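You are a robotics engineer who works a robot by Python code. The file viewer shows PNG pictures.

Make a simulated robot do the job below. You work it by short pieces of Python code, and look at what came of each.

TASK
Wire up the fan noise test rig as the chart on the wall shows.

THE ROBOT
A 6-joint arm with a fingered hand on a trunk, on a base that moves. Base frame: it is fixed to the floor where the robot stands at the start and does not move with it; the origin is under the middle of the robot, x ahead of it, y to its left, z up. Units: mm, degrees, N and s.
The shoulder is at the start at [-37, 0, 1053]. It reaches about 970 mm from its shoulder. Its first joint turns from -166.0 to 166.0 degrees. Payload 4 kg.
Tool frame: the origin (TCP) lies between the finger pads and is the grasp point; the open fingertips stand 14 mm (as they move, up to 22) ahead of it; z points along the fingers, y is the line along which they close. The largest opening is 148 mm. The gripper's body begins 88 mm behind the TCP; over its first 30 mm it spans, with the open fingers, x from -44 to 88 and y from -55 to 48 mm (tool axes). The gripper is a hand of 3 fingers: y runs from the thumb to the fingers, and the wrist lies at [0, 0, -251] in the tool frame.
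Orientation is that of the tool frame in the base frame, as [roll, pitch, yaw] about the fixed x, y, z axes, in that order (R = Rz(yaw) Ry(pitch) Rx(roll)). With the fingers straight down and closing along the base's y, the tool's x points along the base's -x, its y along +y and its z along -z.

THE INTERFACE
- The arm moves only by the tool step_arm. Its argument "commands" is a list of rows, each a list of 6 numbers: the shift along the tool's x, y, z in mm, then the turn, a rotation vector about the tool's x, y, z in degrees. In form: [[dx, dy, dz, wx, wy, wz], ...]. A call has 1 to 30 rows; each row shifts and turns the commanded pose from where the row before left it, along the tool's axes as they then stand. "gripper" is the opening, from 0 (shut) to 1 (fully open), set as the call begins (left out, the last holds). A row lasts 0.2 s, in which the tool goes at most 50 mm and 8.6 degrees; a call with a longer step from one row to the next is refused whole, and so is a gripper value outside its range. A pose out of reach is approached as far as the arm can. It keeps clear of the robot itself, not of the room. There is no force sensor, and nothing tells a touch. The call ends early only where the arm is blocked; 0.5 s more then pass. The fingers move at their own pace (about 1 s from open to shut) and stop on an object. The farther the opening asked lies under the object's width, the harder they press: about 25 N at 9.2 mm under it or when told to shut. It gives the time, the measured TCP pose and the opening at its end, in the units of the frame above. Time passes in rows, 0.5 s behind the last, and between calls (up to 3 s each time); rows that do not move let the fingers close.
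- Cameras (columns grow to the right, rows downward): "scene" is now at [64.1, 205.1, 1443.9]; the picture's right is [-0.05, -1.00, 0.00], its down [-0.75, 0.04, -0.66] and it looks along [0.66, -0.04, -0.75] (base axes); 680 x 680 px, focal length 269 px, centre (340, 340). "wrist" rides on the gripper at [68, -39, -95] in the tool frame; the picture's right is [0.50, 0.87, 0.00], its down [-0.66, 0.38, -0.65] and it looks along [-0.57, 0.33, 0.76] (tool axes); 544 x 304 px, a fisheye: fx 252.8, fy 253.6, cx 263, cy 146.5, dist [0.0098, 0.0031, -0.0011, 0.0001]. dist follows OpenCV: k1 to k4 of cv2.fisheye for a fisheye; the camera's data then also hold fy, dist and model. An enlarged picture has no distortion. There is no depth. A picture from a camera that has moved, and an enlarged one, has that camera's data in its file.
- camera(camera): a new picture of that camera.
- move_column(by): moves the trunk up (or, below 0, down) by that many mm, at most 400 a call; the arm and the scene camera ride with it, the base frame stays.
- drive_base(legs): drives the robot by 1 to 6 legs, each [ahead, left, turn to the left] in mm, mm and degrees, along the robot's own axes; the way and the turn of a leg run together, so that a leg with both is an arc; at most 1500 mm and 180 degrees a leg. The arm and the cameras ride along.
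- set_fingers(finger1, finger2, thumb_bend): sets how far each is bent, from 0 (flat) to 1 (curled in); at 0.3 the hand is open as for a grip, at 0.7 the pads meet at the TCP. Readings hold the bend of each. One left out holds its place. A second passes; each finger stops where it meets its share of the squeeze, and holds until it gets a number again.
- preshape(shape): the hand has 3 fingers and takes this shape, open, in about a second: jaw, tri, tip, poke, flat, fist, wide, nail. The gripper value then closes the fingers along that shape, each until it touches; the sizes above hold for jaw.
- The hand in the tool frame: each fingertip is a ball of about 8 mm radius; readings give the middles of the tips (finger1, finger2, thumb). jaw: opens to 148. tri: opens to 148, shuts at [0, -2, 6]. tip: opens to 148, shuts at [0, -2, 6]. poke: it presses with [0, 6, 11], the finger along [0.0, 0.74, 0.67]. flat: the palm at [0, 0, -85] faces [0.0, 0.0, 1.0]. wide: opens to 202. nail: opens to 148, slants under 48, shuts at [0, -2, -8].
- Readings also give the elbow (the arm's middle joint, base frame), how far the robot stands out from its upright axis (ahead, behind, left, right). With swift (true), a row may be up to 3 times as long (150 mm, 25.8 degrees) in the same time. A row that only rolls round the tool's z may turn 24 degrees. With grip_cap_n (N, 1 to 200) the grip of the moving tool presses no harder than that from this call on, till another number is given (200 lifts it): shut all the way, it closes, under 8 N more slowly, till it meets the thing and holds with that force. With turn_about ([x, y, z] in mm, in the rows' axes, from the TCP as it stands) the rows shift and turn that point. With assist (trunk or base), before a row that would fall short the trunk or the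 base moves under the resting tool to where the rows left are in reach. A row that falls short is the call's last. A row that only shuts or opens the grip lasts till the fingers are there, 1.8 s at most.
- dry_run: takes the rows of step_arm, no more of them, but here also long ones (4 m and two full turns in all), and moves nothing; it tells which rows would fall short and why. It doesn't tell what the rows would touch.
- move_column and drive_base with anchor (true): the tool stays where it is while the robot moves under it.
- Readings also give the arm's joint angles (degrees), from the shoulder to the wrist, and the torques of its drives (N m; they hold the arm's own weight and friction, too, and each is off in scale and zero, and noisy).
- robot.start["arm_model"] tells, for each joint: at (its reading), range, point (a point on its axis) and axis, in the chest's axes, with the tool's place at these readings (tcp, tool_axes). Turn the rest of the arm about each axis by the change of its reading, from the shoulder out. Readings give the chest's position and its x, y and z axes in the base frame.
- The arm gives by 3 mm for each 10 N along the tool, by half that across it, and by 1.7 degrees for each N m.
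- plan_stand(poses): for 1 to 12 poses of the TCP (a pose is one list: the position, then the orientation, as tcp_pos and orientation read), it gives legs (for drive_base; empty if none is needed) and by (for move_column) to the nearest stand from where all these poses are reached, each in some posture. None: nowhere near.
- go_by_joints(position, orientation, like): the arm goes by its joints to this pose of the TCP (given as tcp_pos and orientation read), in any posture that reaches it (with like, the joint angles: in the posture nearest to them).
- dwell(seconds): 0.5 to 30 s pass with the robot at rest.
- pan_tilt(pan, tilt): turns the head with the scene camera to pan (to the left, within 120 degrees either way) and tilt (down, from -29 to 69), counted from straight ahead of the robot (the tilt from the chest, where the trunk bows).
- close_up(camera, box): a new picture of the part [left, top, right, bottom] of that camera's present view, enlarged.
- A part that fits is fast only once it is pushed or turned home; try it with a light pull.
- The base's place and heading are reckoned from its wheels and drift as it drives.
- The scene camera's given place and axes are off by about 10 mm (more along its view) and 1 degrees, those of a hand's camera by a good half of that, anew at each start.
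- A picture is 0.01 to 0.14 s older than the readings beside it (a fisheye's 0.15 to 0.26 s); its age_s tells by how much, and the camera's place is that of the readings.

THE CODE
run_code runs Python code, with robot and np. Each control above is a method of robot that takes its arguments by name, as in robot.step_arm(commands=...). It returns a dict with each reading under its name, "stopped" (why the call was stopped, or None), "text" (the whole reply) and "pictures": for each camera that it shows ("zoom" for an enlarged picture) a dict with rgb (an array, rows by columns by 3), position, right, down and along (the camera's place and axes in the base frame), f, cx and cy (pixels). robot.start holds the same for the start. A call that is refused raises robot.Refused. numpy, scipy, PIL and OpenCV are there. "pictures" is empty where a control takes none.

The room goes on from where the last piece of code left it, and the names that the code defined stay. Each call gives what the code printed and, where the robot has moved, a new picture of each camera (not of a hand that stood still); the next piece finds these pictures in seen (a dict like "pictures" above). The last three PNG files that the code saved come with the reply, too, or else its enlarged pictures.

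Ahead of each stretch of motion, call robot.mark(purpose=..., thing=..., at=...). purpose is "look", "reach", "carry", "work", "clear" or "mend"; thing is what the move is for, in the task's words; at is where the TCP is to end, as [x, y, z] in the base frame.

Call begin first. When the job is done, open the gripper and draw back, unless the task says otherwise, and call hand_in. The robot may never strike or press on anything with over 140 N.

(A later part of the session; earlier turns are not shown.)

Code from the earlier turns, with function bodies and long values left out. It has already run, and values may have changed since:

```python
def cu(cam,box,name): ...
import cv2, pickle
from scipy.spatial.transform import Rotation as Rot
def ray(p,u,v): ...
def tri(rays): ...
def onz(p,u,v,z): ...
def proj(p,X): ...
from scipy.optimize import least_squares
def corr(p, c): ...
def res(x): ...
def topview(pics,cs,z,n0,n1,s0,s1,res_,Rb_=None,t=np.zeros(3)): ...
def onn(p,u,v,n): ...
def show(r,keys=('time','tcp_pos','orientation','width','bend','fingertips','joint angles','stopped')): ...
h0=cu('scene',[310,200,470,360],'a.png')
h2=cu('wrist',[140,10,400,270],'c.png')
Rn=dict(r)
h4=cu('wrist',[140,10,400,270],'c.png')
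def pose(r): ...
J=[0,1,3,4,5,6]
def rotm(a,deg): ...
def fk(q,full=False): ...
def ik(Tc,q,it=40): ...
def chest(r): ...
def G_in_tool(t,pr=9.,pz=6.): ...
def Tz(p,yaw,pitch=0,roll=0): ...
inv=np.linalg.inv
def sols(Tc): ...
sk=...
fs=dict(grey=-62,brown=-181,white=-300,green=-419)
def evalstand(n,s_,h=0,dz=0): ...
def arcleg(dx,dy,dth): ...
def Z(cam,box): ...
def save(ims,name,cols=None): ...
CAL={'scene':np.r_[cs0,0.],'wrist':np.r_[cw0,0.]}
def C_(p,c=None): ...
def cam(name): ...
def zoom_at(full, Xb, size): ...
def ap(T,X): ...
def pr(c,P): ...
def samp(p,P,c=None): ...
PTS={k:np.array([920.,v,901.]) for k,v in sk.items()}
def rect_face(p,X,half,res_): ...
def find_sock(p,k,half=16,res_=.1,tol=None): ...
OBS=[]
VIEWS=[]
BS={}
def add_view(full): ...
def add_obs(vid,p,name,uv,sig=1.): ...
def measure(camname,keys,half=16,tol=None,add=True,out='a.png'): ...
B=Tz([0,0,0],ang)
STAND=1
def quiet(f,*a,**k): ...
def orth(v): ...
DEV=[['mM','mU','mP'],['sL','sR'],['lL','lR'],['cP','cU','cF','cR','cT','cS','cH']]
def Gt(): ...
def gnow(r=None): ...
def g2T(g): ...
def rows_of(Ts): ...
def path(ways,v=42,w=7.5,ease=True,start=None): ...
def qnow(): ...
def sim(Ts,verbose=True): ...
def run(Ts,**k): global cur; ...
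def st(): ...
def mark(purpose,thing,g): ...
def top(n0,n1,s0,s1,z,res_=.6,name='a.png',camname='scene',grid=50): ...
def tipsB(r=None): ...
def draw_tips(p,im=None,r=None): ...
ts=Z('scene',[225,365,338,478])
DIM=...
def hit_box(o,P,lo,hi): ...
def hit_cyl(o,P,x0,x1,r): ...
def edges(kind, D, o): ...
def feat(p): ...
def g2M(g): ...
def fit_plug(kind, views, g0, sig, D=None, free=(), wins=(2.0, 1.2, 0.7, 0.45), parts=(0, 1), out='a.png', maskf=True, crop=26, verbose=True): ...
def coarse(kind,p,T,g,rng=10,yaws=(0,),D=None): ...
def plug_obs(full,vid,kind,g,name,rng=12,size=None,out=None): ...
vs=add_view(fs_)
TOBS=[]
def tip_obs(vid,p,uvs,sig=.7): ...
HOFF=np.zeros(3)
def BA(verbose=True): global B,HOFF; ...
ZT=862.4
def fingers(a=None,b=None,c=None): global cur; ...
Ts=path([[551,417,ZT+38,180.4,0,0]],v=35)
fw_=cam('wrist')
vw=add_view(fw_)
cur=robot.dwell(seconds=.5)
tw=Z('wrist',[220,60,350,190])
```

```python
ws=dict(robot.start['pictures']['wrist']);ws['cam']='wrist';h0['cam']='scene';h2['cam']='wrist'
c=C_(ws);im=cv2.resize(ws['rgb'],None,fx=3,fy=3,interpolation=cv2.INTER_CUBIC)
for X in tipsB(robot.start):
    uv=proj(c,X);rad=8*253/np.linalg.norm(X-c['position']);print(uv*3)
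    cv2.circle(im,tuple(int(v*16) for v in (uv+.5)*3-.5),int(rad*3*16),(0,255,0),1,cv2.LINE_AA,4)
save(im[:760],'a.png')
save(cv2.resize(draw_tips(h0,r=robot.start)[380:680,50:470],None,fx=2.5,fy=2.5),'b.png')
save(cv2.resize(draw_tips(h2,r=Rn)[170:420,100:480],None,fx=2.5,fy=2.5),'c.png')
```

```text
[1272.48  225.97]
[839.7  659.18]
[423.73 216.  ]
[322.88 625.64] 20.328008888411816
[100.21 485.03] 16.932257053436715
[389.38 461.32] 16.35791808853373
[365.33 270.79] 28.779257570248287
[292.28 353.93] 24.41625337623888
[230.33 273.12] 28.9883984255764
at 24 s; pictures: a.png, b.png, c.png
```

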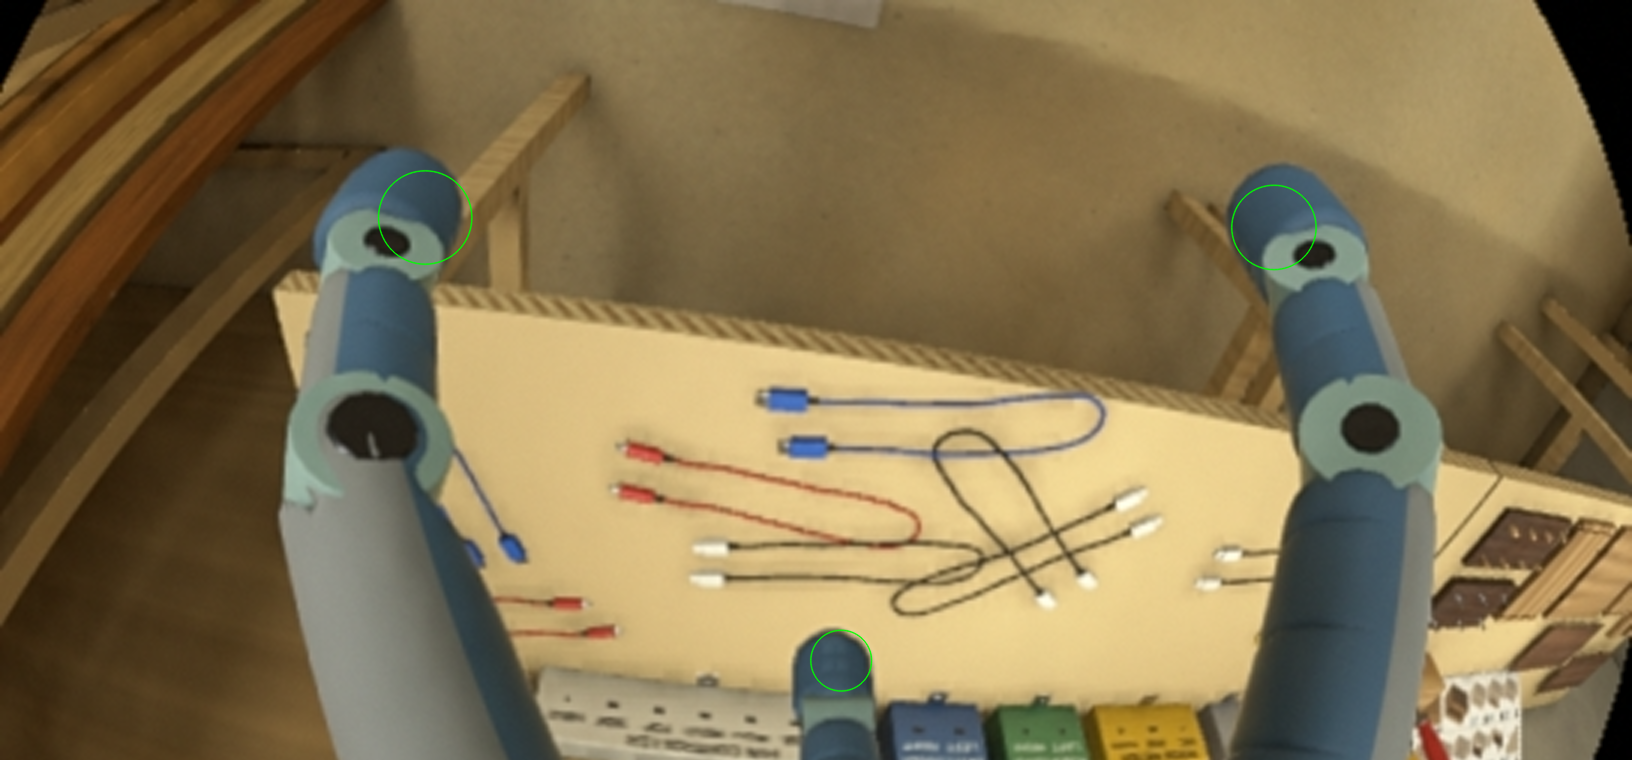

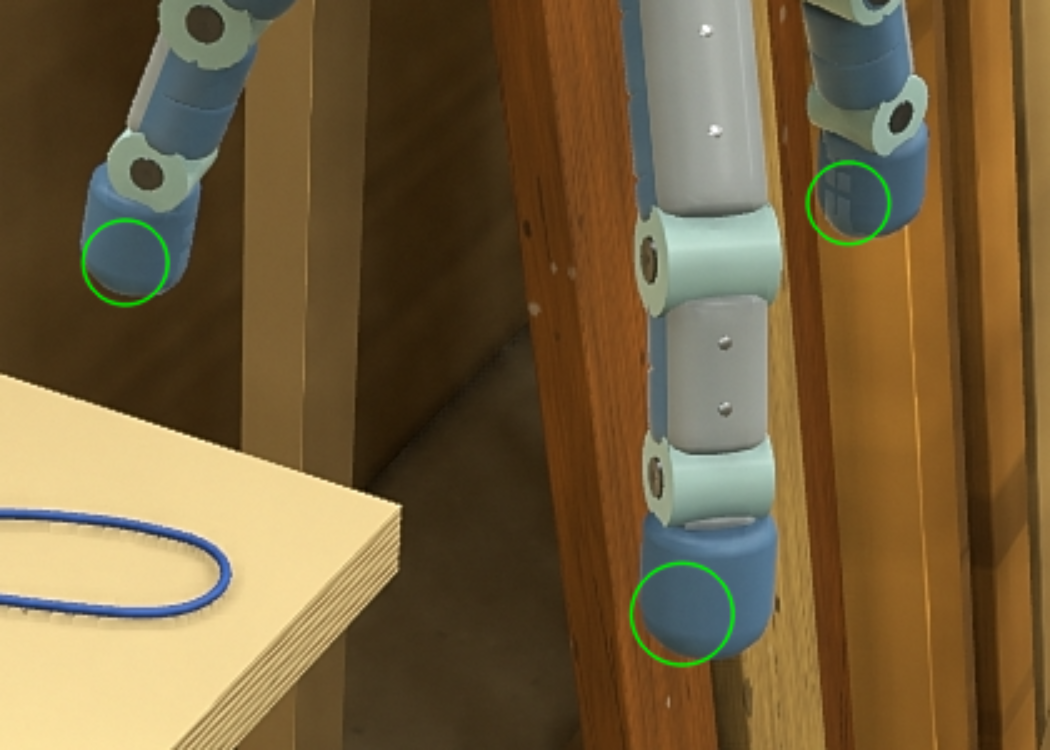

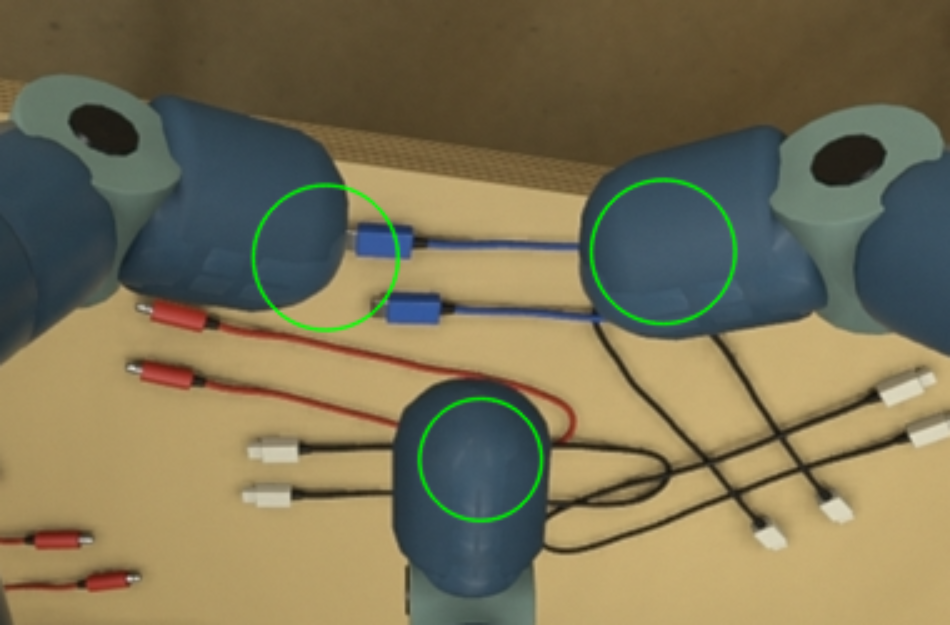

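```python
def tq():print('tq',np.array(cur['joint torques'])[J])
def gline(g,v=15,w=4,start=None,**k):
    return run(path([g],v=v,w=w,start=start),**k)
def near(a,b):return a+360*np.round((b-a)/360)
g1,_,_=fit_plug('Y',[(tw,B)],[533,415.5,867.5,180.5,0,0],[3,3,.01,3,.01,.01],wins=(1.5,1,.6,.45),parts=(0,),out=None)
tq()
tgt=ap(g2M(g1),[-18,1.3,0])
g0=gnow();g0[3]%=360
gline([tgt[0],tgt[1],872.,180.5,0,0],start=g0);tq()
tw=Z('wrist',[220,60,350,190]);ts=Z('scene',[235,385,348,498])
save([draw_tips(tw),ts],'b.png')
```

```text
Y g [533.3  415.92 867.5  180.91   0.     0.  ] sd [0.07 0.12 0.01 0.85 0.01 0.01] n 22 med 0.58 {}
tq [ -1.91 -20.68  -6.41   0.39   0.6    0.02]
t 25.3 G [ 552.5   413.32  871.15 -179.54    0.1    -0.09] q [-31.2  34.6  76.8  13.8  93.1 -31.7] tips [[21.1, 11.4, 6.2], [17.9, -10.2, -44.8], [-0.3, -13.8, 5.6]] [0.61, 1.0, 0.35]
tq [ -2.06 -21.43  -5.85   0.3    0.53   0.05]
[409.83 245.74] 62.03966867171117
[296.64 508.64] 94.6531547602469
[158.34 287.75] 60.44809173903038
at 25 s; pictures: scene, wrist, b.png
```

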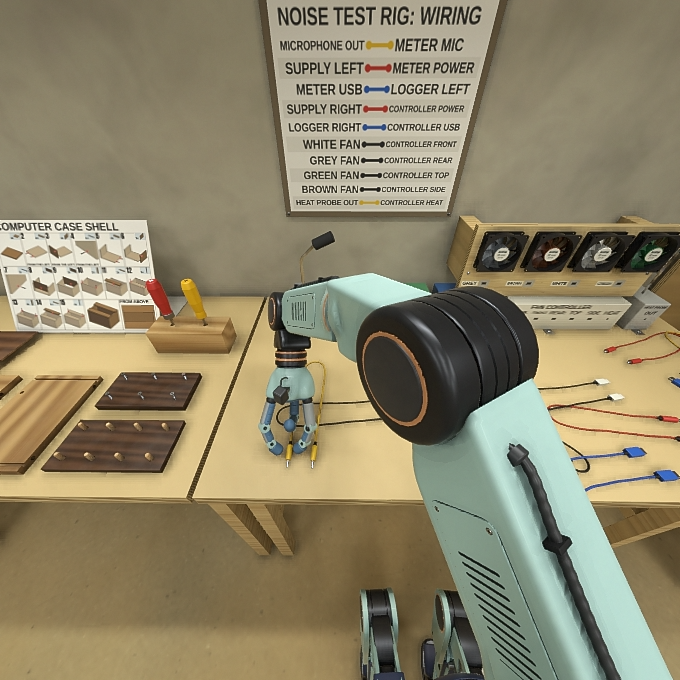

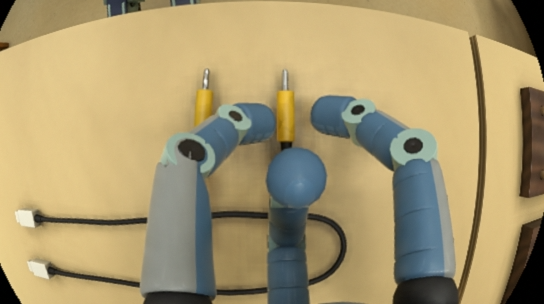

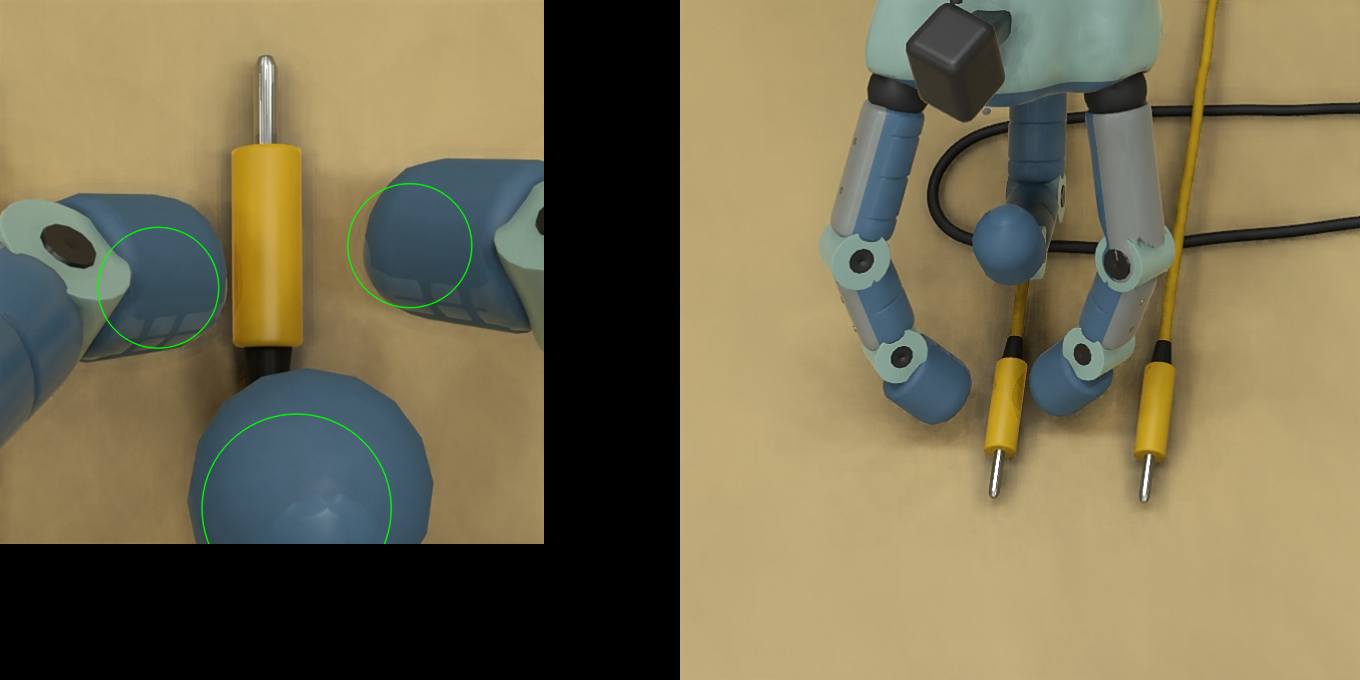

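```python
def camT(p):
    T=np.eye(4);T[:3,:3]=orth(p);T[:3,3]=p['position'];return T
TC=inv(pose(robot.start))@camT(robot.start['pictures']['wrist']);print(TC)
def gof(p):
    T=inv(B)@camT(p)@inv(TC)@Gt();e=Rot.from_matrix(T[:3,:3]).as_euler('xyz',degrees=True);return np.r_[T[:3,3],e[2],e[1],e[0]]
print(gnow(),gof(tw),gof(seen['wrist']),gof(cam('wrist')))
print(cur['text'])
```

```text
[[  0.5   -0.66  -0.57  68.57]
 [  0.87   0.38   0.32 -41.88]
 [  0.    -0.65   0.76 -95.5 ]
 [  0.     0.     0.     1.  ]]
[ 552.5   413.32  871.15 -179.54    0.1    -0.09] [ 553.09  416.07  869.07 -179.57    0.12   -0.24] [ 553.09  416.07  869.07 -179.57    0.12   -0.24] [ 553.09  416.07  869.07 -179.57    0.12   -0.24]
time: 25.3
tcp_pos: [392.2, 572.8, 871.0]
orientation: [-157.4, -33.8, 163.0]
width: 18.8
shape: fingers
bend: [0.61, 1.0, 0.35]
fingertips: [[21.1, 11.4, 6.2], [17.9, -10.2, -44.8], [-0.3, -13.8, 5.6]]
joint angles: [-31.2, 34.6, 0.0, 76.8, 13.8, 93.1, -31.7]
joint torques: [-2.06, -21.43, 0.26, -5.85, 0.3, 0.53, 0.05]
elbow: [354.8, 378.2, 1213.6]
joints allow a turn about the tool's z of: [200.0, -140.0]
trunk travel left (down, up): [-124.0, 192.0]
robot x, y, heading: [179.8, 181.8, 19.0]
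stands out: [555.0, 317.0, 359.0, 260.0]
chest position: [120.0, 161.0, 981.5]
chest axes: [[0.924, 0.3225, -0.2056], [-0.3295, 0.9442, 0.0], [0.1942, 0.0677, 0.9786]]
head pan, tilt: [0.0, 42.0]
at 25 s; pictures: none, as the robot has not moved
```

```python
def rel(T,v):
    M=inv(T)@camT(v);R0=np.array([[.5,.866,0],[-.66,.38,-.65],[-.57,.33,.76]]).T;U,_,Vt=np.linalg.svd(R0)
    return M[:3,3],np.degrees(Rot.from_matrix((U@Vt).T@M[:3,:3]).as_rotvec())
P_=lambda p,o:pose(dict(tcp_pos=p,orientation=o))
print([ (i,v['cam']) for i,v in enumerate(VIEWS)])
print(rel(pose(robot.start),VIEWS[1]))
print(rel(pose(robot.start),h2),rel(pose(robot.start),h4))
print(rel(P_([574.5,118.3,1113.1],[180,0,-160.6]),VIEWS[4]))
print(rel(P_([386.9,577.0,986.8],[-157.5,-33.6,162.5]),VIEWS[6]))
print(rel(pose(cur),tw))
q=qnow();print('model tcp',(chest(cur)@fk(q))[:3,3],cur['tcp_pos'])
fw_=cam('wrist');fs_=cam('scene')
for p in (tw,ts):fit_plug('Y',[(p,B)],coarse('Y',p,B,[533,416,867.5,180.5,0,0],5),[3,3,.01,3,.01,.01],wins=(1,.6,.45),parts=(0,),out=None,free=('L','W'))
print(PTS['Y1a'])
```

```text
[(0, 'scene'), (1, 'wrist'), (2, 'scene'), (3, 'scene'), (4, 'wrist'), (5, 'scene'), (6, 'wrist'), (7, 'wrist')]
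(array([ 68.57, -41.88, -95.5 ]), array([-0.09, -0.14, -0.05]))
(array([ 68.57, -41.98, -95.5 ]), array([-0.09, -0.15, -0.05])) (array([ 68.57, -41.98, -95.5 ]), array([-0.09, -0.15, -0.05]))
(array([ 68.33, -38.38, -95.1 ]), array([-0.18, -0.14,  0.07]))
(array([ 66.45, -38.73, -94.45]), array([-0.05,  0.18, -0.06]))
(array([ 68.25, -38.89, -94.26]), array([-0.11,  0.  , -0.02]))
model tcp [393.8  573.02 872.54] [392.2, 572.8, 871.0]
Y g [534.81 415.78 867.5  180.44   0.    -0.  ] sd [0.06 0.07 0.01 0.24 0.01 0.01] n 51 med 0.37 {'L': np.float64(28.05), 'W': np.float64(9.44)}
Y g [533.45 416.6  867.5  180.49   0.    -0.  ] sd [0.11 0.11 0.01 0.42 0.01 0.01] n 59 med 0.54 {'L': np.float64(28.17), 'W': np.float64(9.84)}
[547.33 416.56 867.59]
at 25 s; pictures: none, as the robot has not moved
```

```python
R0=np.array([[.5,.866,0],[-.656,.379,-.652],[-.565,.326,.758]]).T;U,_,Vt=np.linalg.svd(R0);TC=np.eye(4);TC[:3,:3]=U@Vt;TC[:3,3]=[68,-39.2,-95]
def Gof(p):return camT(p)@inv(TC)@Gt()
LOG=[]
def nudge(d,n=1,rot=(0,0,0),**k):
    # d in bench axes; rot: rotation vector in bench axes about the pinch
    global cur
    T=pose(cur);Gp=(T@Gt())[:3,3];Ts=[]
    for f in np.linspace(0,1,n+1):
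        R=Rot.from_rotvec(B[:3,:3]@np.radians(rot)*f).as_matrix();E=np.eye(4);E[:3,:3]=R;E[:3,3]=Gp-R@Gp+B[:3,:3]@np.array(d,float)*f;Ts.append(E@T)
    return run(Ts,**k)
t0=np.array(cur['fingertips'])
def inhand(kind,g0,sig=(2,2,2,3,3,.01),out='a.png',size=100,rng=0,**k):
    full=cam('wrist');G=Gof(full);p=zoom_at(full,ap(G@g2M(g0),[-8,0,0]),size)
    if rng:g0=coarse(kind,p,G,g0,rng,(-6,-3,0,3,6))
    k.setdefault('parts',(0,) if kind in'YR' else (0,1));k.setdefault('wins',(1,.6,.4,.3))
    g,D,ims=fit_plug(kind,[(p,G)],g0,sig,out=out,**k);return g,p
g,p=inhand('Y',[18,-1.3,-4,0,0,0],sig=(2,2,3,2,.01,.01),rng=4,out=None)
for i in range(3):
    nudge([0,0,-1.3]);tq()
    g,p=inhand('Y',g+[0,0,1.3,0,0,0],sig=(2,2,3,2,.01,.01));print(gof(p))
    if np.abs(np.array(cur['fingertips'])-t0).max()>.05:break
```

```text
Y g [18.54 -2.21 -3.91  0.01  0.    0.  ] sd [0.21 0.1  0.81 0.23 0.01 0.01] n 34 med 0.32 {}
t 25.8 G [ 552.61  414.25  871.34 -179.66    0.2    -0.22] q [-31.2  34.7  76.9  13.8  92.9 -31.8] tips [[21.1, 11.4, 6.2], [17.9, -10.2, -44.8], [-0.3, -13.8, 5.6]] [0.61, 1.0, 0.35]
tq [ -2.04 -20.66  -6.05   0.36   0.59   0.05]
Y g [19.38 -2.68 -5.17  0.04  0.    0.  ] sd [0.28 0.13 1.22 0.3  0.01 0.01] n 32 med 0.6 {}
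[ 552.09  413.65  870.59 -179.57    0.27   -0.12]
t 26.3 G [ 552.39  414.54  869.94 -179.66    0.2    -0.22] q [-31.2  34.6  77.2  13.8  92.7 -31.8] tips [[21.1, 11.4, 6.2], [17.9, -10.2, -44.8], [-0.3, -13.8, 5.6]] [0.61, 1.0, 0.35]
tq [ -2.22 -21.42  -6.08   0.38   0.54   0.06]
Y g [20.87 -3.16 -9.59  0.3  -0.    0.  ] sd [0.28 0.13 1.19 0.3  0.01 0.01] n 30 med 0.58 {}
[ 551.32  414.02  869.79 -179.54    0.28   -0.07]
t 26.9 G [ 551.59  415.55  869.24 -179.54    0.18   -0.03] q [-31.3  34.9  76.8  13.8  92.8 -31.7] tips [[21.1, 11.4, 6.2], [17.9, -10.2, -44.8], [0.5, -14.9, 6.7]] [0.61, 1.0, 0.35]
tq [ -2.17 -19.72  -6.39   0.24   0.32   0.08]
Y g [18.31 -2.7   0.84  0.21  0.    0.  ] sd [0.05 0.07 0.32 0.24 0.01 0.01] n 51 med 0.59 {}
[ 551.68  414.35  869.09 -179.57    0.28   -0.03]
at 27 s; pictures: scene, wrist, a.png
```

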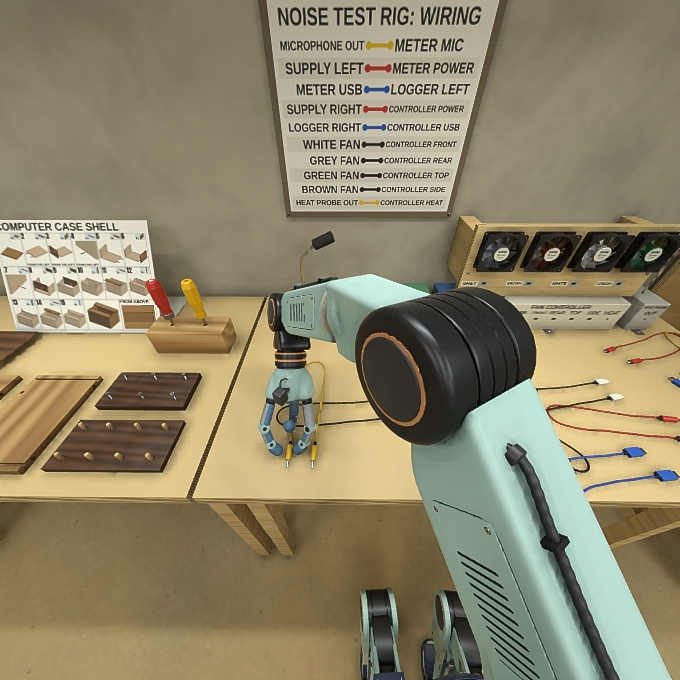

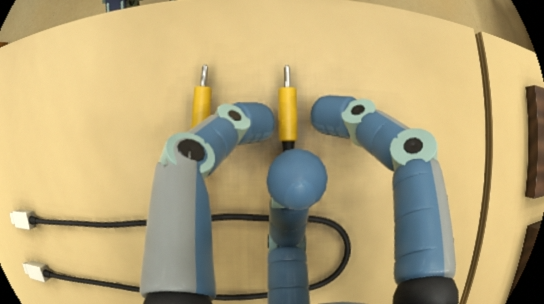

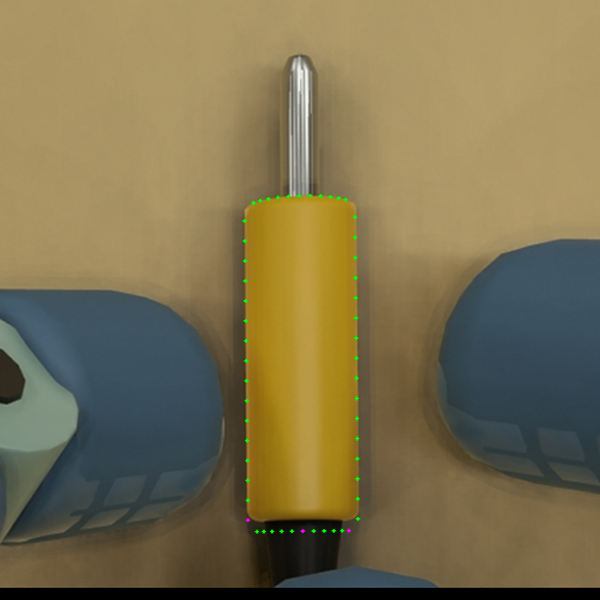

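```python
pb=p
fingers(.74)
cur=robot.dwell(seconds=.5);st();tq()
tw=Z('wrist',[235,55,335,155]);ts=Z('scene',[235,385,348,498])
save([cv2.resize(tw['rgb'],(680,680)),ts],'b.png')
```

```text
t 28.3 G [ 552.45  414.41  870.74 -179.6     0.15   -0.16] q [-31.3  34.8  76.7  13.9  93.  -31.7] tips [[2.2, 2.8, 0.4], [17.9, -10.2, -44.8], [0.8, -17.4, 7.4]] [0.73, 1.0, 0.35]
tips in G [[-9.0, -3.5, -0.2], [-22.6, -0.1, 47.3], [2.3, 14.7, 0.1]]
t 28.9 G [ 553.42  415.66  870.25 -179.64    0.1    -0.09] q [-31.3  34.9  76.8  13.8  92.9 -31.7] tips [[-8.9, -5.9, -6.5], [17.9, -10.2, -44.8], [0.6, -19.3, 7.3]] [0.8, 1.0, 0.34]
tq [ -1.66 -19.32  -5.59   0.05   0.17   0.09]
at 29 s; pictures: scene, wrist, b.png
```

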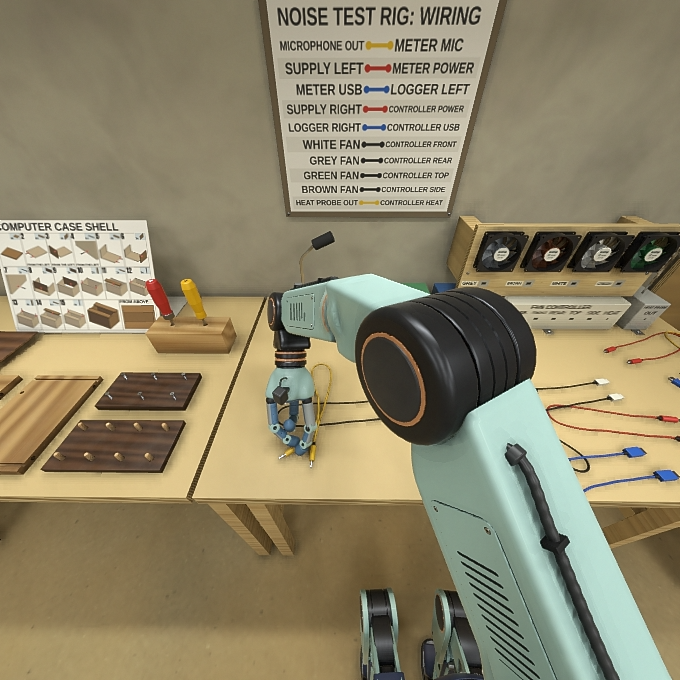

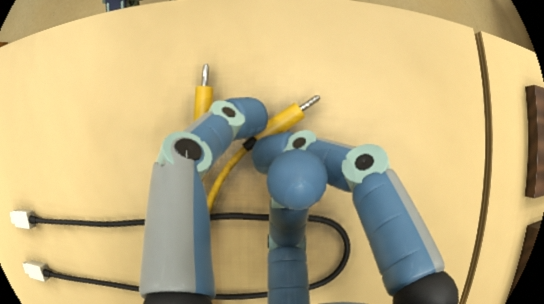

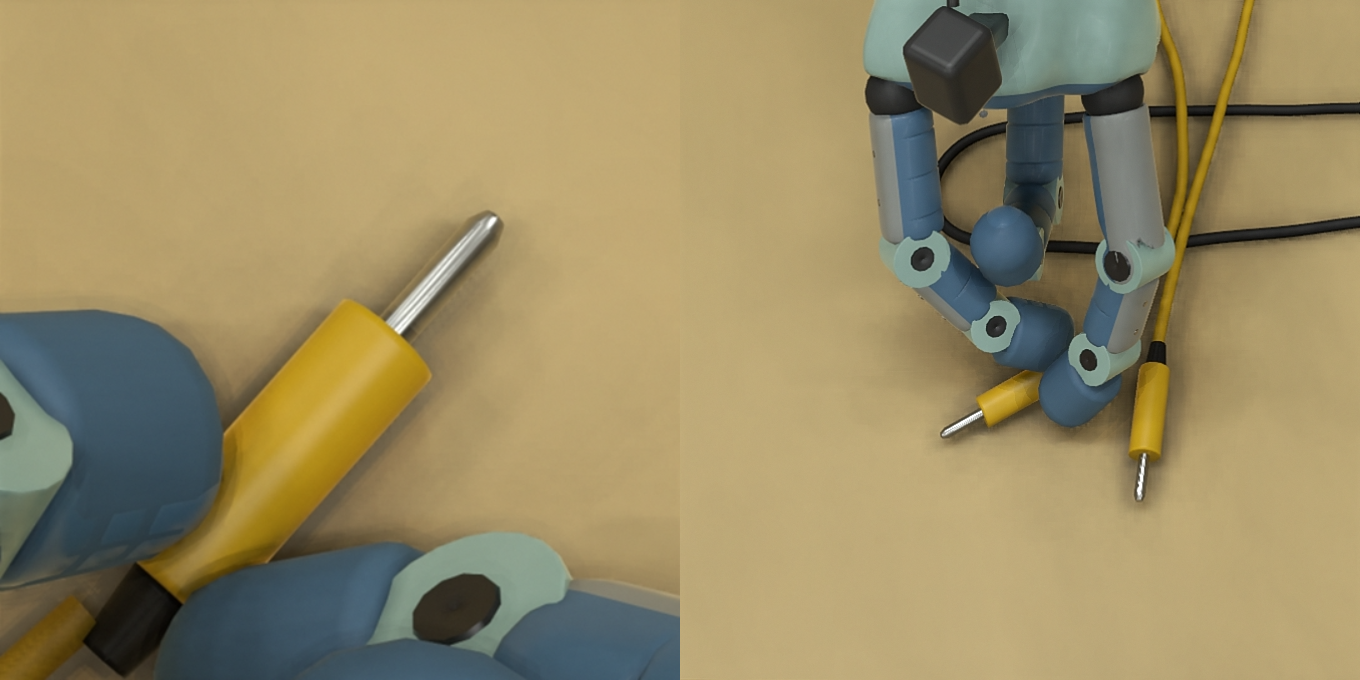

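```python
mark('mend','yellow cable, first plug',[552,415,ZT+60,180])
fingers(.6)
nudge([0,0,55],3)
fingers(.615,1.,.615)
cur=robot.dwell(seconds=1.5);st()
tw=Z('wrist',[150,20,420,290]);ts=Z('scene',[215,340,345,470])
save([cv2.resize(tw['rgb'],(680,680)),ts],'b.png')
```

```text
t 30.4 G [ 553.36  415.47  869.84 -179.64    0.18   -0.03] q [-31.3  34.9  76.8  13.8  92.9 -31.7] tips [[23.8, 6.0, 5.7], [17.9, -10.2, -44.8], [0.0, -19.9, 8.2]] [0.61, 1.0, 0.34]
tips in G [[7.6, -17.1, 6.7], [-22.6, -0.1, 47.3], [3.3, 17.2, -0.1]]
t 31.5 G [ 552.01  414.34  923.14 -179.54    0.18   -0.03] q [-31.8  30.9  74.6  14.1  98.6 -29.7] tips [[22.6, 13.5, 6.5], [17.9, -10.2, -44.8], [0.0, -19.9, 8.2]] [0.6, 1.0, 0.34]
t 32.7 G [ 551.88  414.28  923.04 -179.54    0.18   -0.03] q [-31.8  31.   74.5  14.2  98.7 -29.7] tips [[21.8, 12.8, 5.8], [5.5, 1.9, -21.5], [0.3, 9.2, -5.9]] [0.61, 0.84, 0.84]
tips in G [[3.7, -22.0, 3.4], [-20.5, -4.4, 18.7], [-16.7, -8.1, 1.5]]
t 34.2 G [ 551.85  414.19  923.04 -179.54    0.18   -0.03] q [-31.8  31.   74.5  14.2  98.7 -29.7] tips [[21.8, 12.8, 5.8], [5.1, 6.2, -25.3], [0.6, 14.1, -9.6]] [0.61, 0.84, 0.89]
at 34 s; pictures: scene, wrist, b.png
```

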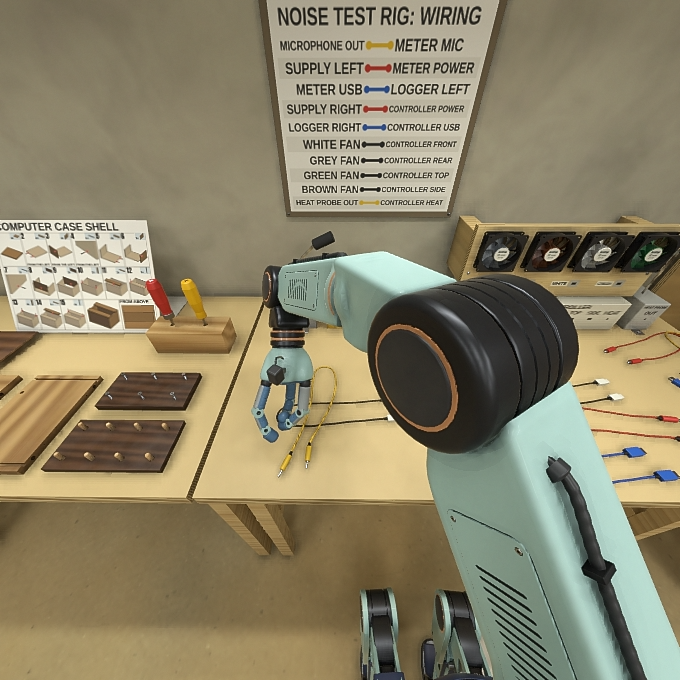

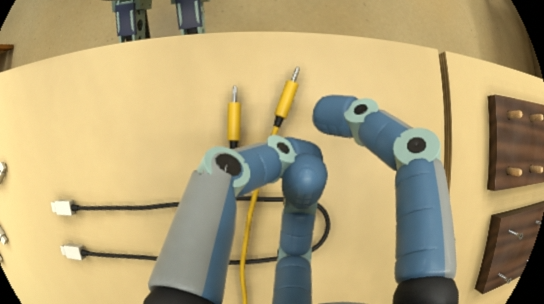

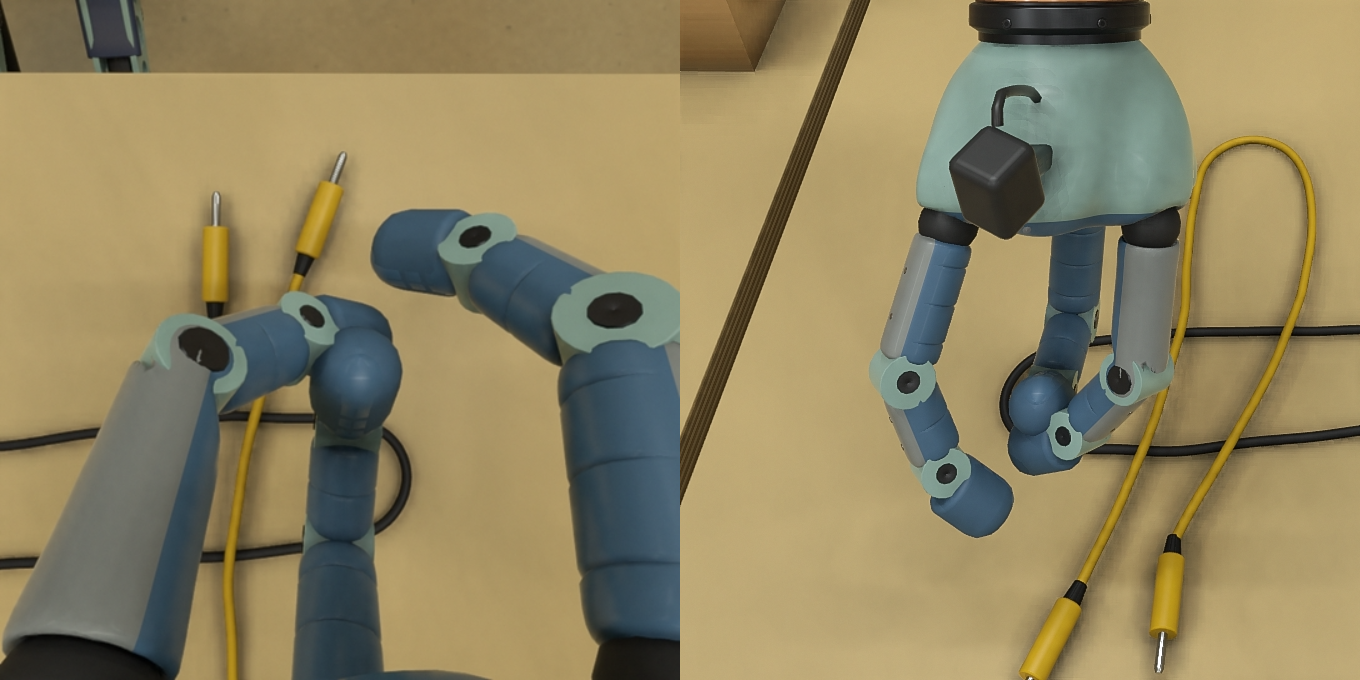

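```python
fingers(None,.6,.615)
fingers(None,1.,None)
cur=robot.dwell(seconds=1.5);st()
tw=Z('wrist',[150,20,420,290]);ts=Z('scene',[215,340,345,470])
save([cv2.resize(tw['rgb'],(680,680)),ts],'b.png')
```

```text
t 35.5 G [ 551.88  414.28  923.04 -179.54    0.18   -0.03] q [-31.8  31.   74.5  14.2  98.7 -29.7] tips [[21.8, 12.8, 5.8], [-11.2, 7.3, -4.9], [-0.2, -18.9, -0.1]] [0.61, 0.72, 0.6]
tips in G [[3.7, -22.0, 3.4], [-23.0, -0.7, -5.1], [-2.6, 16.5, 5.8]]
t 36.8 G [ 551.88  414.28  923.04 -179.54    0.18   -0.03] q [-31.8  31.   74.5  14.2  98.7 -29.7] tips [[21.8, 12.8, 5.8], [-21.0, 11.9, 6.4], [0.5, 27.9, -36.0]] [0.61, 0.61, 1.0]
tips in G [[3.7, -22.0, 3.4], [-24.0, 0.2, -20.6], [-43.1, -24.4, 18.7]]
t 38.3 G [ 551.85  414.19  923.04 -179.54    0.18   -0.03] q [-31.8  31.   74.5  14.2  98.7 -29.7] tips [[21.8, 12.8, 5.8], [-21.0, 11.9, 6.4], [-0.1, 28.7, -38.6]] [0.61, 0.61, 1.0]
at 38 s; pictures: scene, wrist, b.png
```

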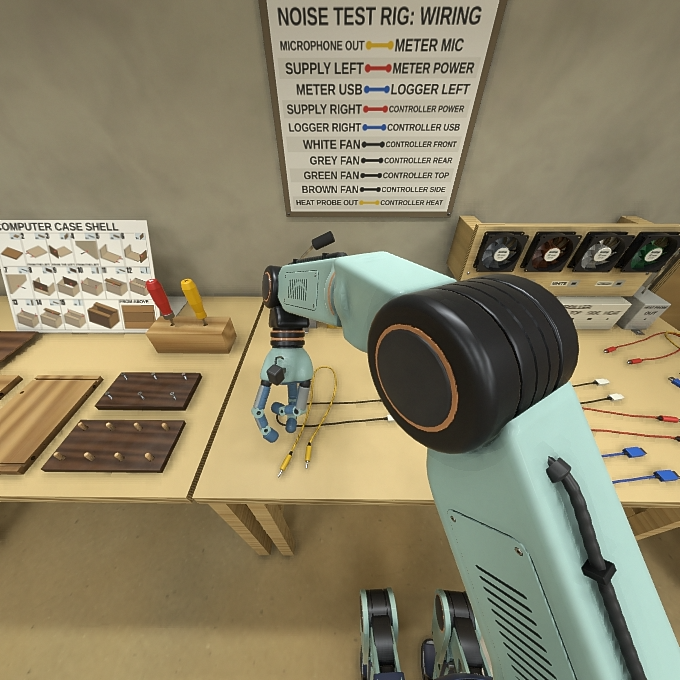

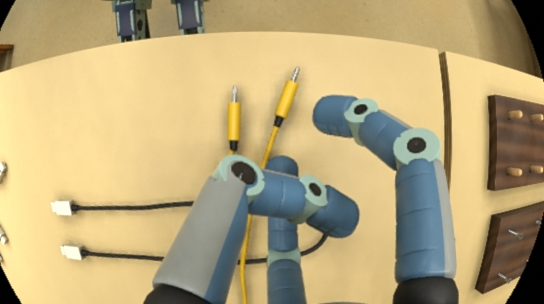

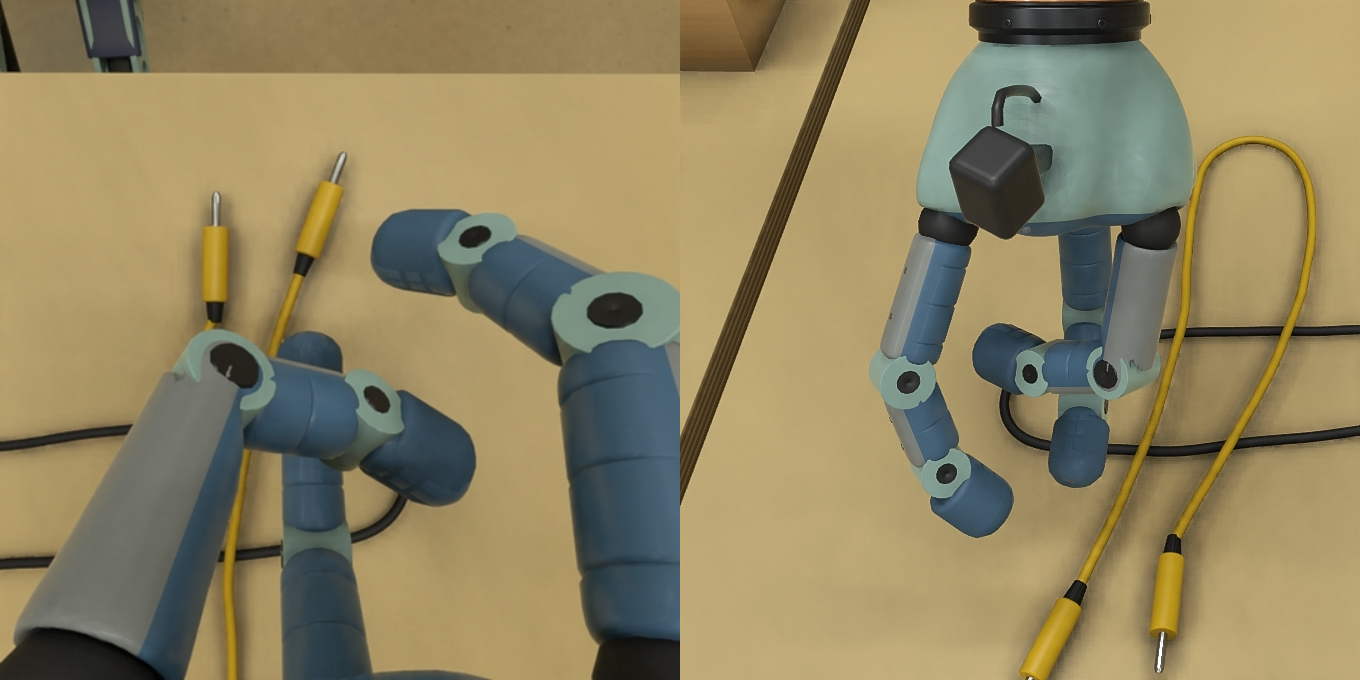

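```python
e_r=np.array([0,1.,0]);TILT=20.;PR=7.4;ZT=861.8
def plugness(kind,c):
    s=c.sum(-1)+24;r=(c[...,0]+8)/s;b=(c[...,2]+8)/s
    if kind=='Y':return np.clip((.2-b)/.07,0,1)*np.clip((s-90)/60,0,1)
    if kind=='R':return np.clip((r-.46)/.08,0,1)
    if kind=='B':return np.clip((b-.46)/.05,0,1)*np.clip((s-70)/50,0,1)
    return np.clip((s-200)/450,0,1)
def edges(kind,D,o):
    L,W,H,Lp,Wp,Hp=[D[k] for k in('L','W','H','Lp','Wp','Hp')];P=[];Tn=[];V=[];part=[]
    # part: 0 body silhouette, 1 pin silhouette, 2 body crease, 3 pin crease
    if kind in 'YR':
        a0=np.arctan2(o[2],o[1]);rho=np.hypot(o[1],o[2])
        for pi,(x0,x1,r,n) in enumerate(((-L+1,-1,W/2,20),(1,Lp-Wp/2-.3,Wp/2,8))):
            for sg in(1,-1):
                a=a0+sg*np.arccos(min(1,r/rho))
                for x in np.linspace(x0,x1,n):P.append([x,r*np.cos(a),r*np.sin(a)]);Tn.append([1,0,0]);V.append(True);part.append(pi)
        for x,sg in((0,1),(-L,-1)):
            face=(o[0]-x)*sg>0;sl=abs(o[0]-x)/rho;f=.4;rr=W/2-f*(1-1/np.hypot(1,sl));xx=x-sg*f*(1-sl/np.hypot(1,sl))*0
            for da in np.radians(np.linspace(-60,60,13)):
                a=a0+da;P.append([xx,rr*np.cos(a),rr*np.sin(a)]);Tn.append([0,-np.sin(a),np.cos(a)]);V.append((not face) or sl>.15);part.append(2 if face else 0)
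                a+=np.pi;P.append([xx,rr*np.cos(a),rr*np.sin(a)]);Tn.append([0,-np.sin(a),np.cos(a)]);V.append(face);part.append(0)
        c=np.array([Lp-Wp/2,0,0]);v=(o-c)/np.linalg.norm(o-c);e1=np.array([1.,0,0])-v[0]*v;e1/=np.linalg.norm(e1);e2=np.cross(v,e1)
        for a in np.radians(np.linspace(-70,70,7)):P.append(c+Wp/2*(np.cos(a)*e1+np.sin(a)*e2));Tn.append(-np.sin(a)*e1+np.cos(a)*e2);V.append(True);part.append(1)
        P=np.array(P);part=np.array(part);V=np.array(V)&~hit_cyl(o,P,-L+.3,-.3,W/2-.45)&~hit_cyl(o,P,-L-25,-L,3.7 if kind=='Y' else 4.2)
        V&=~(hit_cyl(o,P,0,Lp,Wp/2+.4)&(part%2==0))
    else:
        for pi,(lo,hi,n) in enumerate((([-L,-W/2,-H/2],[0,W/2,H/2],12),([0,-Wp/2,-Hp/2],[Lp,Wp/2,Hp/2],6))):
            bb=np.array([lo,hi])
            for ax in range(3):
                a,b=[k for k in range(3) if k!=ax]
                for i in(0,1):
                    for j in(0,1):
                        fa=(o[a]-bb[i,a])*(2*i-1);fb=(o[b]-bb[j,b])*(2*j-1)
                        vis=(fa>0 or fb>0) and not(pi==1 and a==0 and i==0);cre=fa>0 and fb>0
                        if cre and min(fa,fb)/np.hypot(fa,fb)<.1:vis=False
                        for x in np.linspace(lo[ax]+1,hi[ax]-1,n if ax<2 else n//2):
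                            p=np.zeros(3);p[ax]=x;p[a]=bb[i,a];p[b]=bb[j,b]
                            if not cre:
                                nn=np.abs([fb,fa])/np.hypot(fa,fb);fr=D.get('fil',.5)*(1 if pi==0 else .6);p[a]-=(2*i-1)*fr*(1-nn[0]);p[b]-=(2*j-1)*fr*(1-nn[1])
                            else:
                                fr=D.get('fil',.5)*.3*(1 if pi==0 else .6);p[a]-=(2*i-1)*fr;p[b]-=(2*j-1)*fr
                            P.append(p);Tn.append(np.eye(3)[ax]);V.append(vis);part.append(pi+2*cre)
        P=np.array(P);part=np.array(part);V=np.array(V)&~(hit_box(o,P,[-L,-W/2,-H/2],[0,W/2,H/2])&(part%2==1))&~hit_cyl(o,P,-L-25,-L-.1,3.9)
        V&=~(hit_box(o,P,[0.1,-Wp/2-.3,-Hp/2-.3],[Lp+.3,Wp/2+.3,Hp/2+.3])&(part%2==0))
    return P,np.array(Tn,float),V,part
def feat(p):
    if 'F' not in p or 'v2' not in p:
        im=cv2.GaussianBlur(p['rgb'].astype('f4'),(0,0),.9);p['F']=im;p['v2']=1
        hsv=cv2.cvtColor(im.astype('u1'),cv2.COLOR_RGB2HSV);h,sa,va=[hsv[...,i].astype(int) for i in range(3)]
        p['fing']=cv2.morphologyEx((((h>85)&(h<108)&(sa>45)&(sa<150)&(va>20))|((h>45)&(h<=85)&(sa>25)&(sa<85))).astype('u1'),cv2.MORPH_OPEN,np.ones((7,7)))
    return p['F']
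def mproj(kind,d,T,c):
    o=ap(inv(T),c['position']);P,Tn,V,part=edges(kind,d,o);uv=pr(c,ap(T,P));t=pr(c,ap(T,P+.1*Tn))-uv;tl=np.linalg.norm(t,axis=1);t/=tl[:,None]+1e-9
    sc=c['f']/((T[:3,3]-c['position'])@c['along']);nr=np.c_[-t[:,1],t[:,0]]
    ctr=pr(c,ap(T,np.where(part[:,None]%2==0,[-d['L']/2,0,0],[d['Lp']/2,0,0])));nr*=np.sign(((uv-ctr)*nr).sum(1))[:,None]
    return uv,nr,V&(tl>.025*sc),sc,part
def coarse(kind,p,T,g,rng=10,yaws=(0,),D=None,ax=(0,1)):
    D=D or DIM[kind];c=C_(p);F=feat(p);best=None;Pn=plugness(kind,F).astype('f4');free_=(p['fing']==0).astype('f4')
    d=np.arange(-rng,rng+.01,.5);dx,dy=[a.ravel() for a in np.meshgrid(d,d)]
    for yw in yaws:
        g1=np.array(g,float);ctr=ap(g2M(g1),[-D['L']/2,0,0]);g1[3]+=yw;g1[:3]+=ctr-ap(g2M(g1),[-D['L']/2,0,0])
        M=T@g2M(g1);uv,nr,V,sc,part=mproj(kind,D,M,c);V&=(part==0)|((part==1)&(kind=='K'));uv,nr=uv[V],nr[V]
        Xc=ap(T,ctr);sh=pr(c,Xc+dx[:,None]*T[:3,ax[0]]+dy[:,None]*T[:3,ax[1]])-pr(c,Xc)
        def S(A,o):
            u=(uv[None]+sh[:,None]+o*sc*nr[None]-.5).astype('f4');return cv2.remap(A,u[...,0],u[...,1],1)
        s_=((S(Pn,-.8)-S(Pn,.8))*S(free_,.8)*S(free_,-.8)).mean(1)+.3*S(Pn,-2.).mean(1);i=s_.argmax()
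        if best is None or s_[i]>best[0]:
            g1[ax[0]]+=dx[i];g1[ax[1]]+=dy[i];best=(s_[i],g1)
    return best[1]
def fit_plug(kind,views,g0,sig,D=None,free=(),wins=(1.2,.8,.5,.35),parts=None,out='a.png',maskf=True,crop=26,verbose=True,prior=None):
    parts=parts or ((0,) if kind in'YR' else (0,2) if kind=='B' else (0,1,2,3))
    D=dict(D or DIM[kind]);g0=np.array(g0,float);x=np.r_[g0,[D[k] for k in free]];xp=x.copy();sg=np.r_[sig,[2.]*len(free)]
    if prior is not None:xp[:6]=prior
    cams=[C_(p) for p,_ in views]
    def model(x,i):
        d=dict(D);d.update(zip(free,x[6:]));return mproj(kind,d,views[i][1]@g2M(x[:6]),cams[i])
    for w in wins:
        M=[]
        for i,(p,_) in enumerate(views):
            F=feat(p);uv,nr,V,sc,part=model(x,i);V=V&np.isin(part,parts);ww=max(w*sc,2.5);m=int(max(5,.5*sc*2));k=np.arange(-int(ww*2)-m,int(ww*2)+m+1)*.5;S=(uv[:,None]+k[None,:,None]*nr[:,None]-.5).astype('f4')
            f=cv2.remap(F,S[...,0],S[...,1],cv2.INTER_LINEAR,borderMode=cv2.BORDER_REPLICATE);n_=len(k);gm=np.linalg.norm(f[:,m+2:n_-m+2]-f[:,m-2:n_-m-2],axis=2)/2;kk=k[m:n_-m]
            pn=plugness(kind,f);dp=pn[:,:n_-2*m]-pn[:,2*m:];pol=np.where((part==0)[:,None]&(kind!='K'),np.clip(dp*2,0,1),1.)
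            pk=np.zeros_like(gm,bool);pk[:,1:-1]=(gm[:,1:-1]>=gm[:,2:])&(gm[:,1:-1]>=gm[:,:-2])
            sco=np.where(pk&(pol>.3),np.sqrt(gm)*pol*np.exp(-.5*(kk/ww)**2),0);j=np.clip(sco.argmax(1),1,len(kk)-2);ii=np.arange(len(j))
            a,b,c=gm[ii,j-1],gm[ii,j],gm[ii,j+1];off=kk[j]+.25*np.clip((a-c)/(a-2*b+c-1e-9),-1,1);e=uv+off[:,None]*nr
            H_,W_=F.shape[:2];ok=V&(sco.max(1)>0)&(b>1.5)&(e>3).all(1)&(e[:,0]<W_-3)&(e[:,1]<H_-3)
            if maskf:
                fm=cv2.dilate(p['fing'],np.ones((int(sc*.4)*2+1,)*2));ei=np.clip((e if maskf==1 else e-nr*sc*.9).astype(int),0,[W_-1,H_-1]);ok&=fm[ei[:,1],ei[:,0]]==0
            M.append((ok,e,nr,sc,V))
        def f_(x):return np.concatenate([((model(x,i)[0]-e)*nr).sum(1)[ok]/np.hypot(.5,.06*sc) for i,(ok,e,nr,sc,_) in enumerate(M)])
        act=[i for i in range(len(x)) if sg[i]>.02]
        for _ in range(3):
            r=f_(x);Jm=np.zeros((len(r),len(x)))
            for i in act:Jm[:,i]=(f_(x+.01*np.eye(len(x))[i])-r)/.01
            wt=1/(1+(r/max(1.2,w*5))**2);A=(Jm.T*wt)@Jm/4+np.diag(1/sg**2);x=x-np.linalg.solve(A,(Jm.T*wt)@r/4+(x-xp)/sg**2)
    r=f_(x);sd=np.sqrt(np.diag(inv(A)));ims=[]
    for i,(p,T) in enumerate(views):
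        uv,nr,V,sc,part=model(x,i);ok,e=M[i][:2];c=pr(cams[i],ap(T@g2M(x[:6]),[-10,0,0]));z=600/(2*crop*sc);Mx=np.array([[z,0,300-z*(c[0]-.5)],[0,z,300-z*(c[1]-.5)]])
        im=cv2.warpAffine(p['rgb'],Mx,(600,600),flags=cv2.INTER_CUBIC)
        for a,v,k_,b in zip(uv,V,ok,e):
            if v:cv2.circle(im,tuple(int(t) for t in ((a-c)*z+300)*16),20,(0,255,0) if k_ and np.linalg.norm(a-b)<max(1,.2*sc) else (255,0,255),-1,cv2.LINE_AA,4)
        ims.append(im)
    if out:save(ims,out,cols=min(3,len(ims)))
    D.update(zip(free,x[6:]));D['cov']=inv(A)[:6,:6]
    if verbose:print(kind,'g',x[:6],'sd',sd[:6],'n',len(r),'med',np.median(np.abs(r)).round(2),{k:round(float(D[k]),2) for k in free})
    return x[:6],D,ims
def locate(kind,g,camname='wrist',rng=8,yaws=(-8,-4,0,4,8),out='a.png',sig=(3,3,.01,4,.01,.01),**k):
    full=cam(camname);g=np.array(list(g)+[0]*(6-len(g)),float);Xc=ap(B@g2M(g),[-DIM[kind]['L']/2,0,0]);dist=np.linalg.norm(Xc-full['position'])
    p=zoom_at(full,Xc,max(113 if camname=='scene' else 90,(55+2*rng)*253/dist))
    if p is None:print('not in view');return None,None
    g1=coarse(kind,p,B,g,rng,yaws);g1,D,ims=fit_plug(kind,[(p,B)],g1,sig,out=out,**k);p['im']=ims[0];return g1,p
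ga,pa=locate('Y',[528,420,ZT+4.75,160],rng=15,out=None)
gb,pb=locate('Y',[528,420,ZT+4.75,160],'scene',rng=15,out=None)
save([pa['im'],pb['im']],'a.png');st()
```

```text
Y g [515.67 424.87 866.55 159.75   0.     0.  ] sd [0.06 0.09 0.01 0.34 0.01 0.01] n 54 med 1.79 {}
Y g [516.2  425.21 866.55 159.67   0.     0.  ] sd [0.09 0.11 0.01 0.41 0.01 0.01] n 61 med 0.37 {}
t 38.3 G [560.4  420.67 915.87  80.57  34.27  42.18] q [-31.8  31.   74.5  14.2  98.7 -29.7] tips [[21.8, 12.8, 5.8], [-21.0, 11.9, 6.4], [-0.1, 28.7, -38.6]] [0.61, 0.61, 1.0]
at 38 s; pictures: a.png
```

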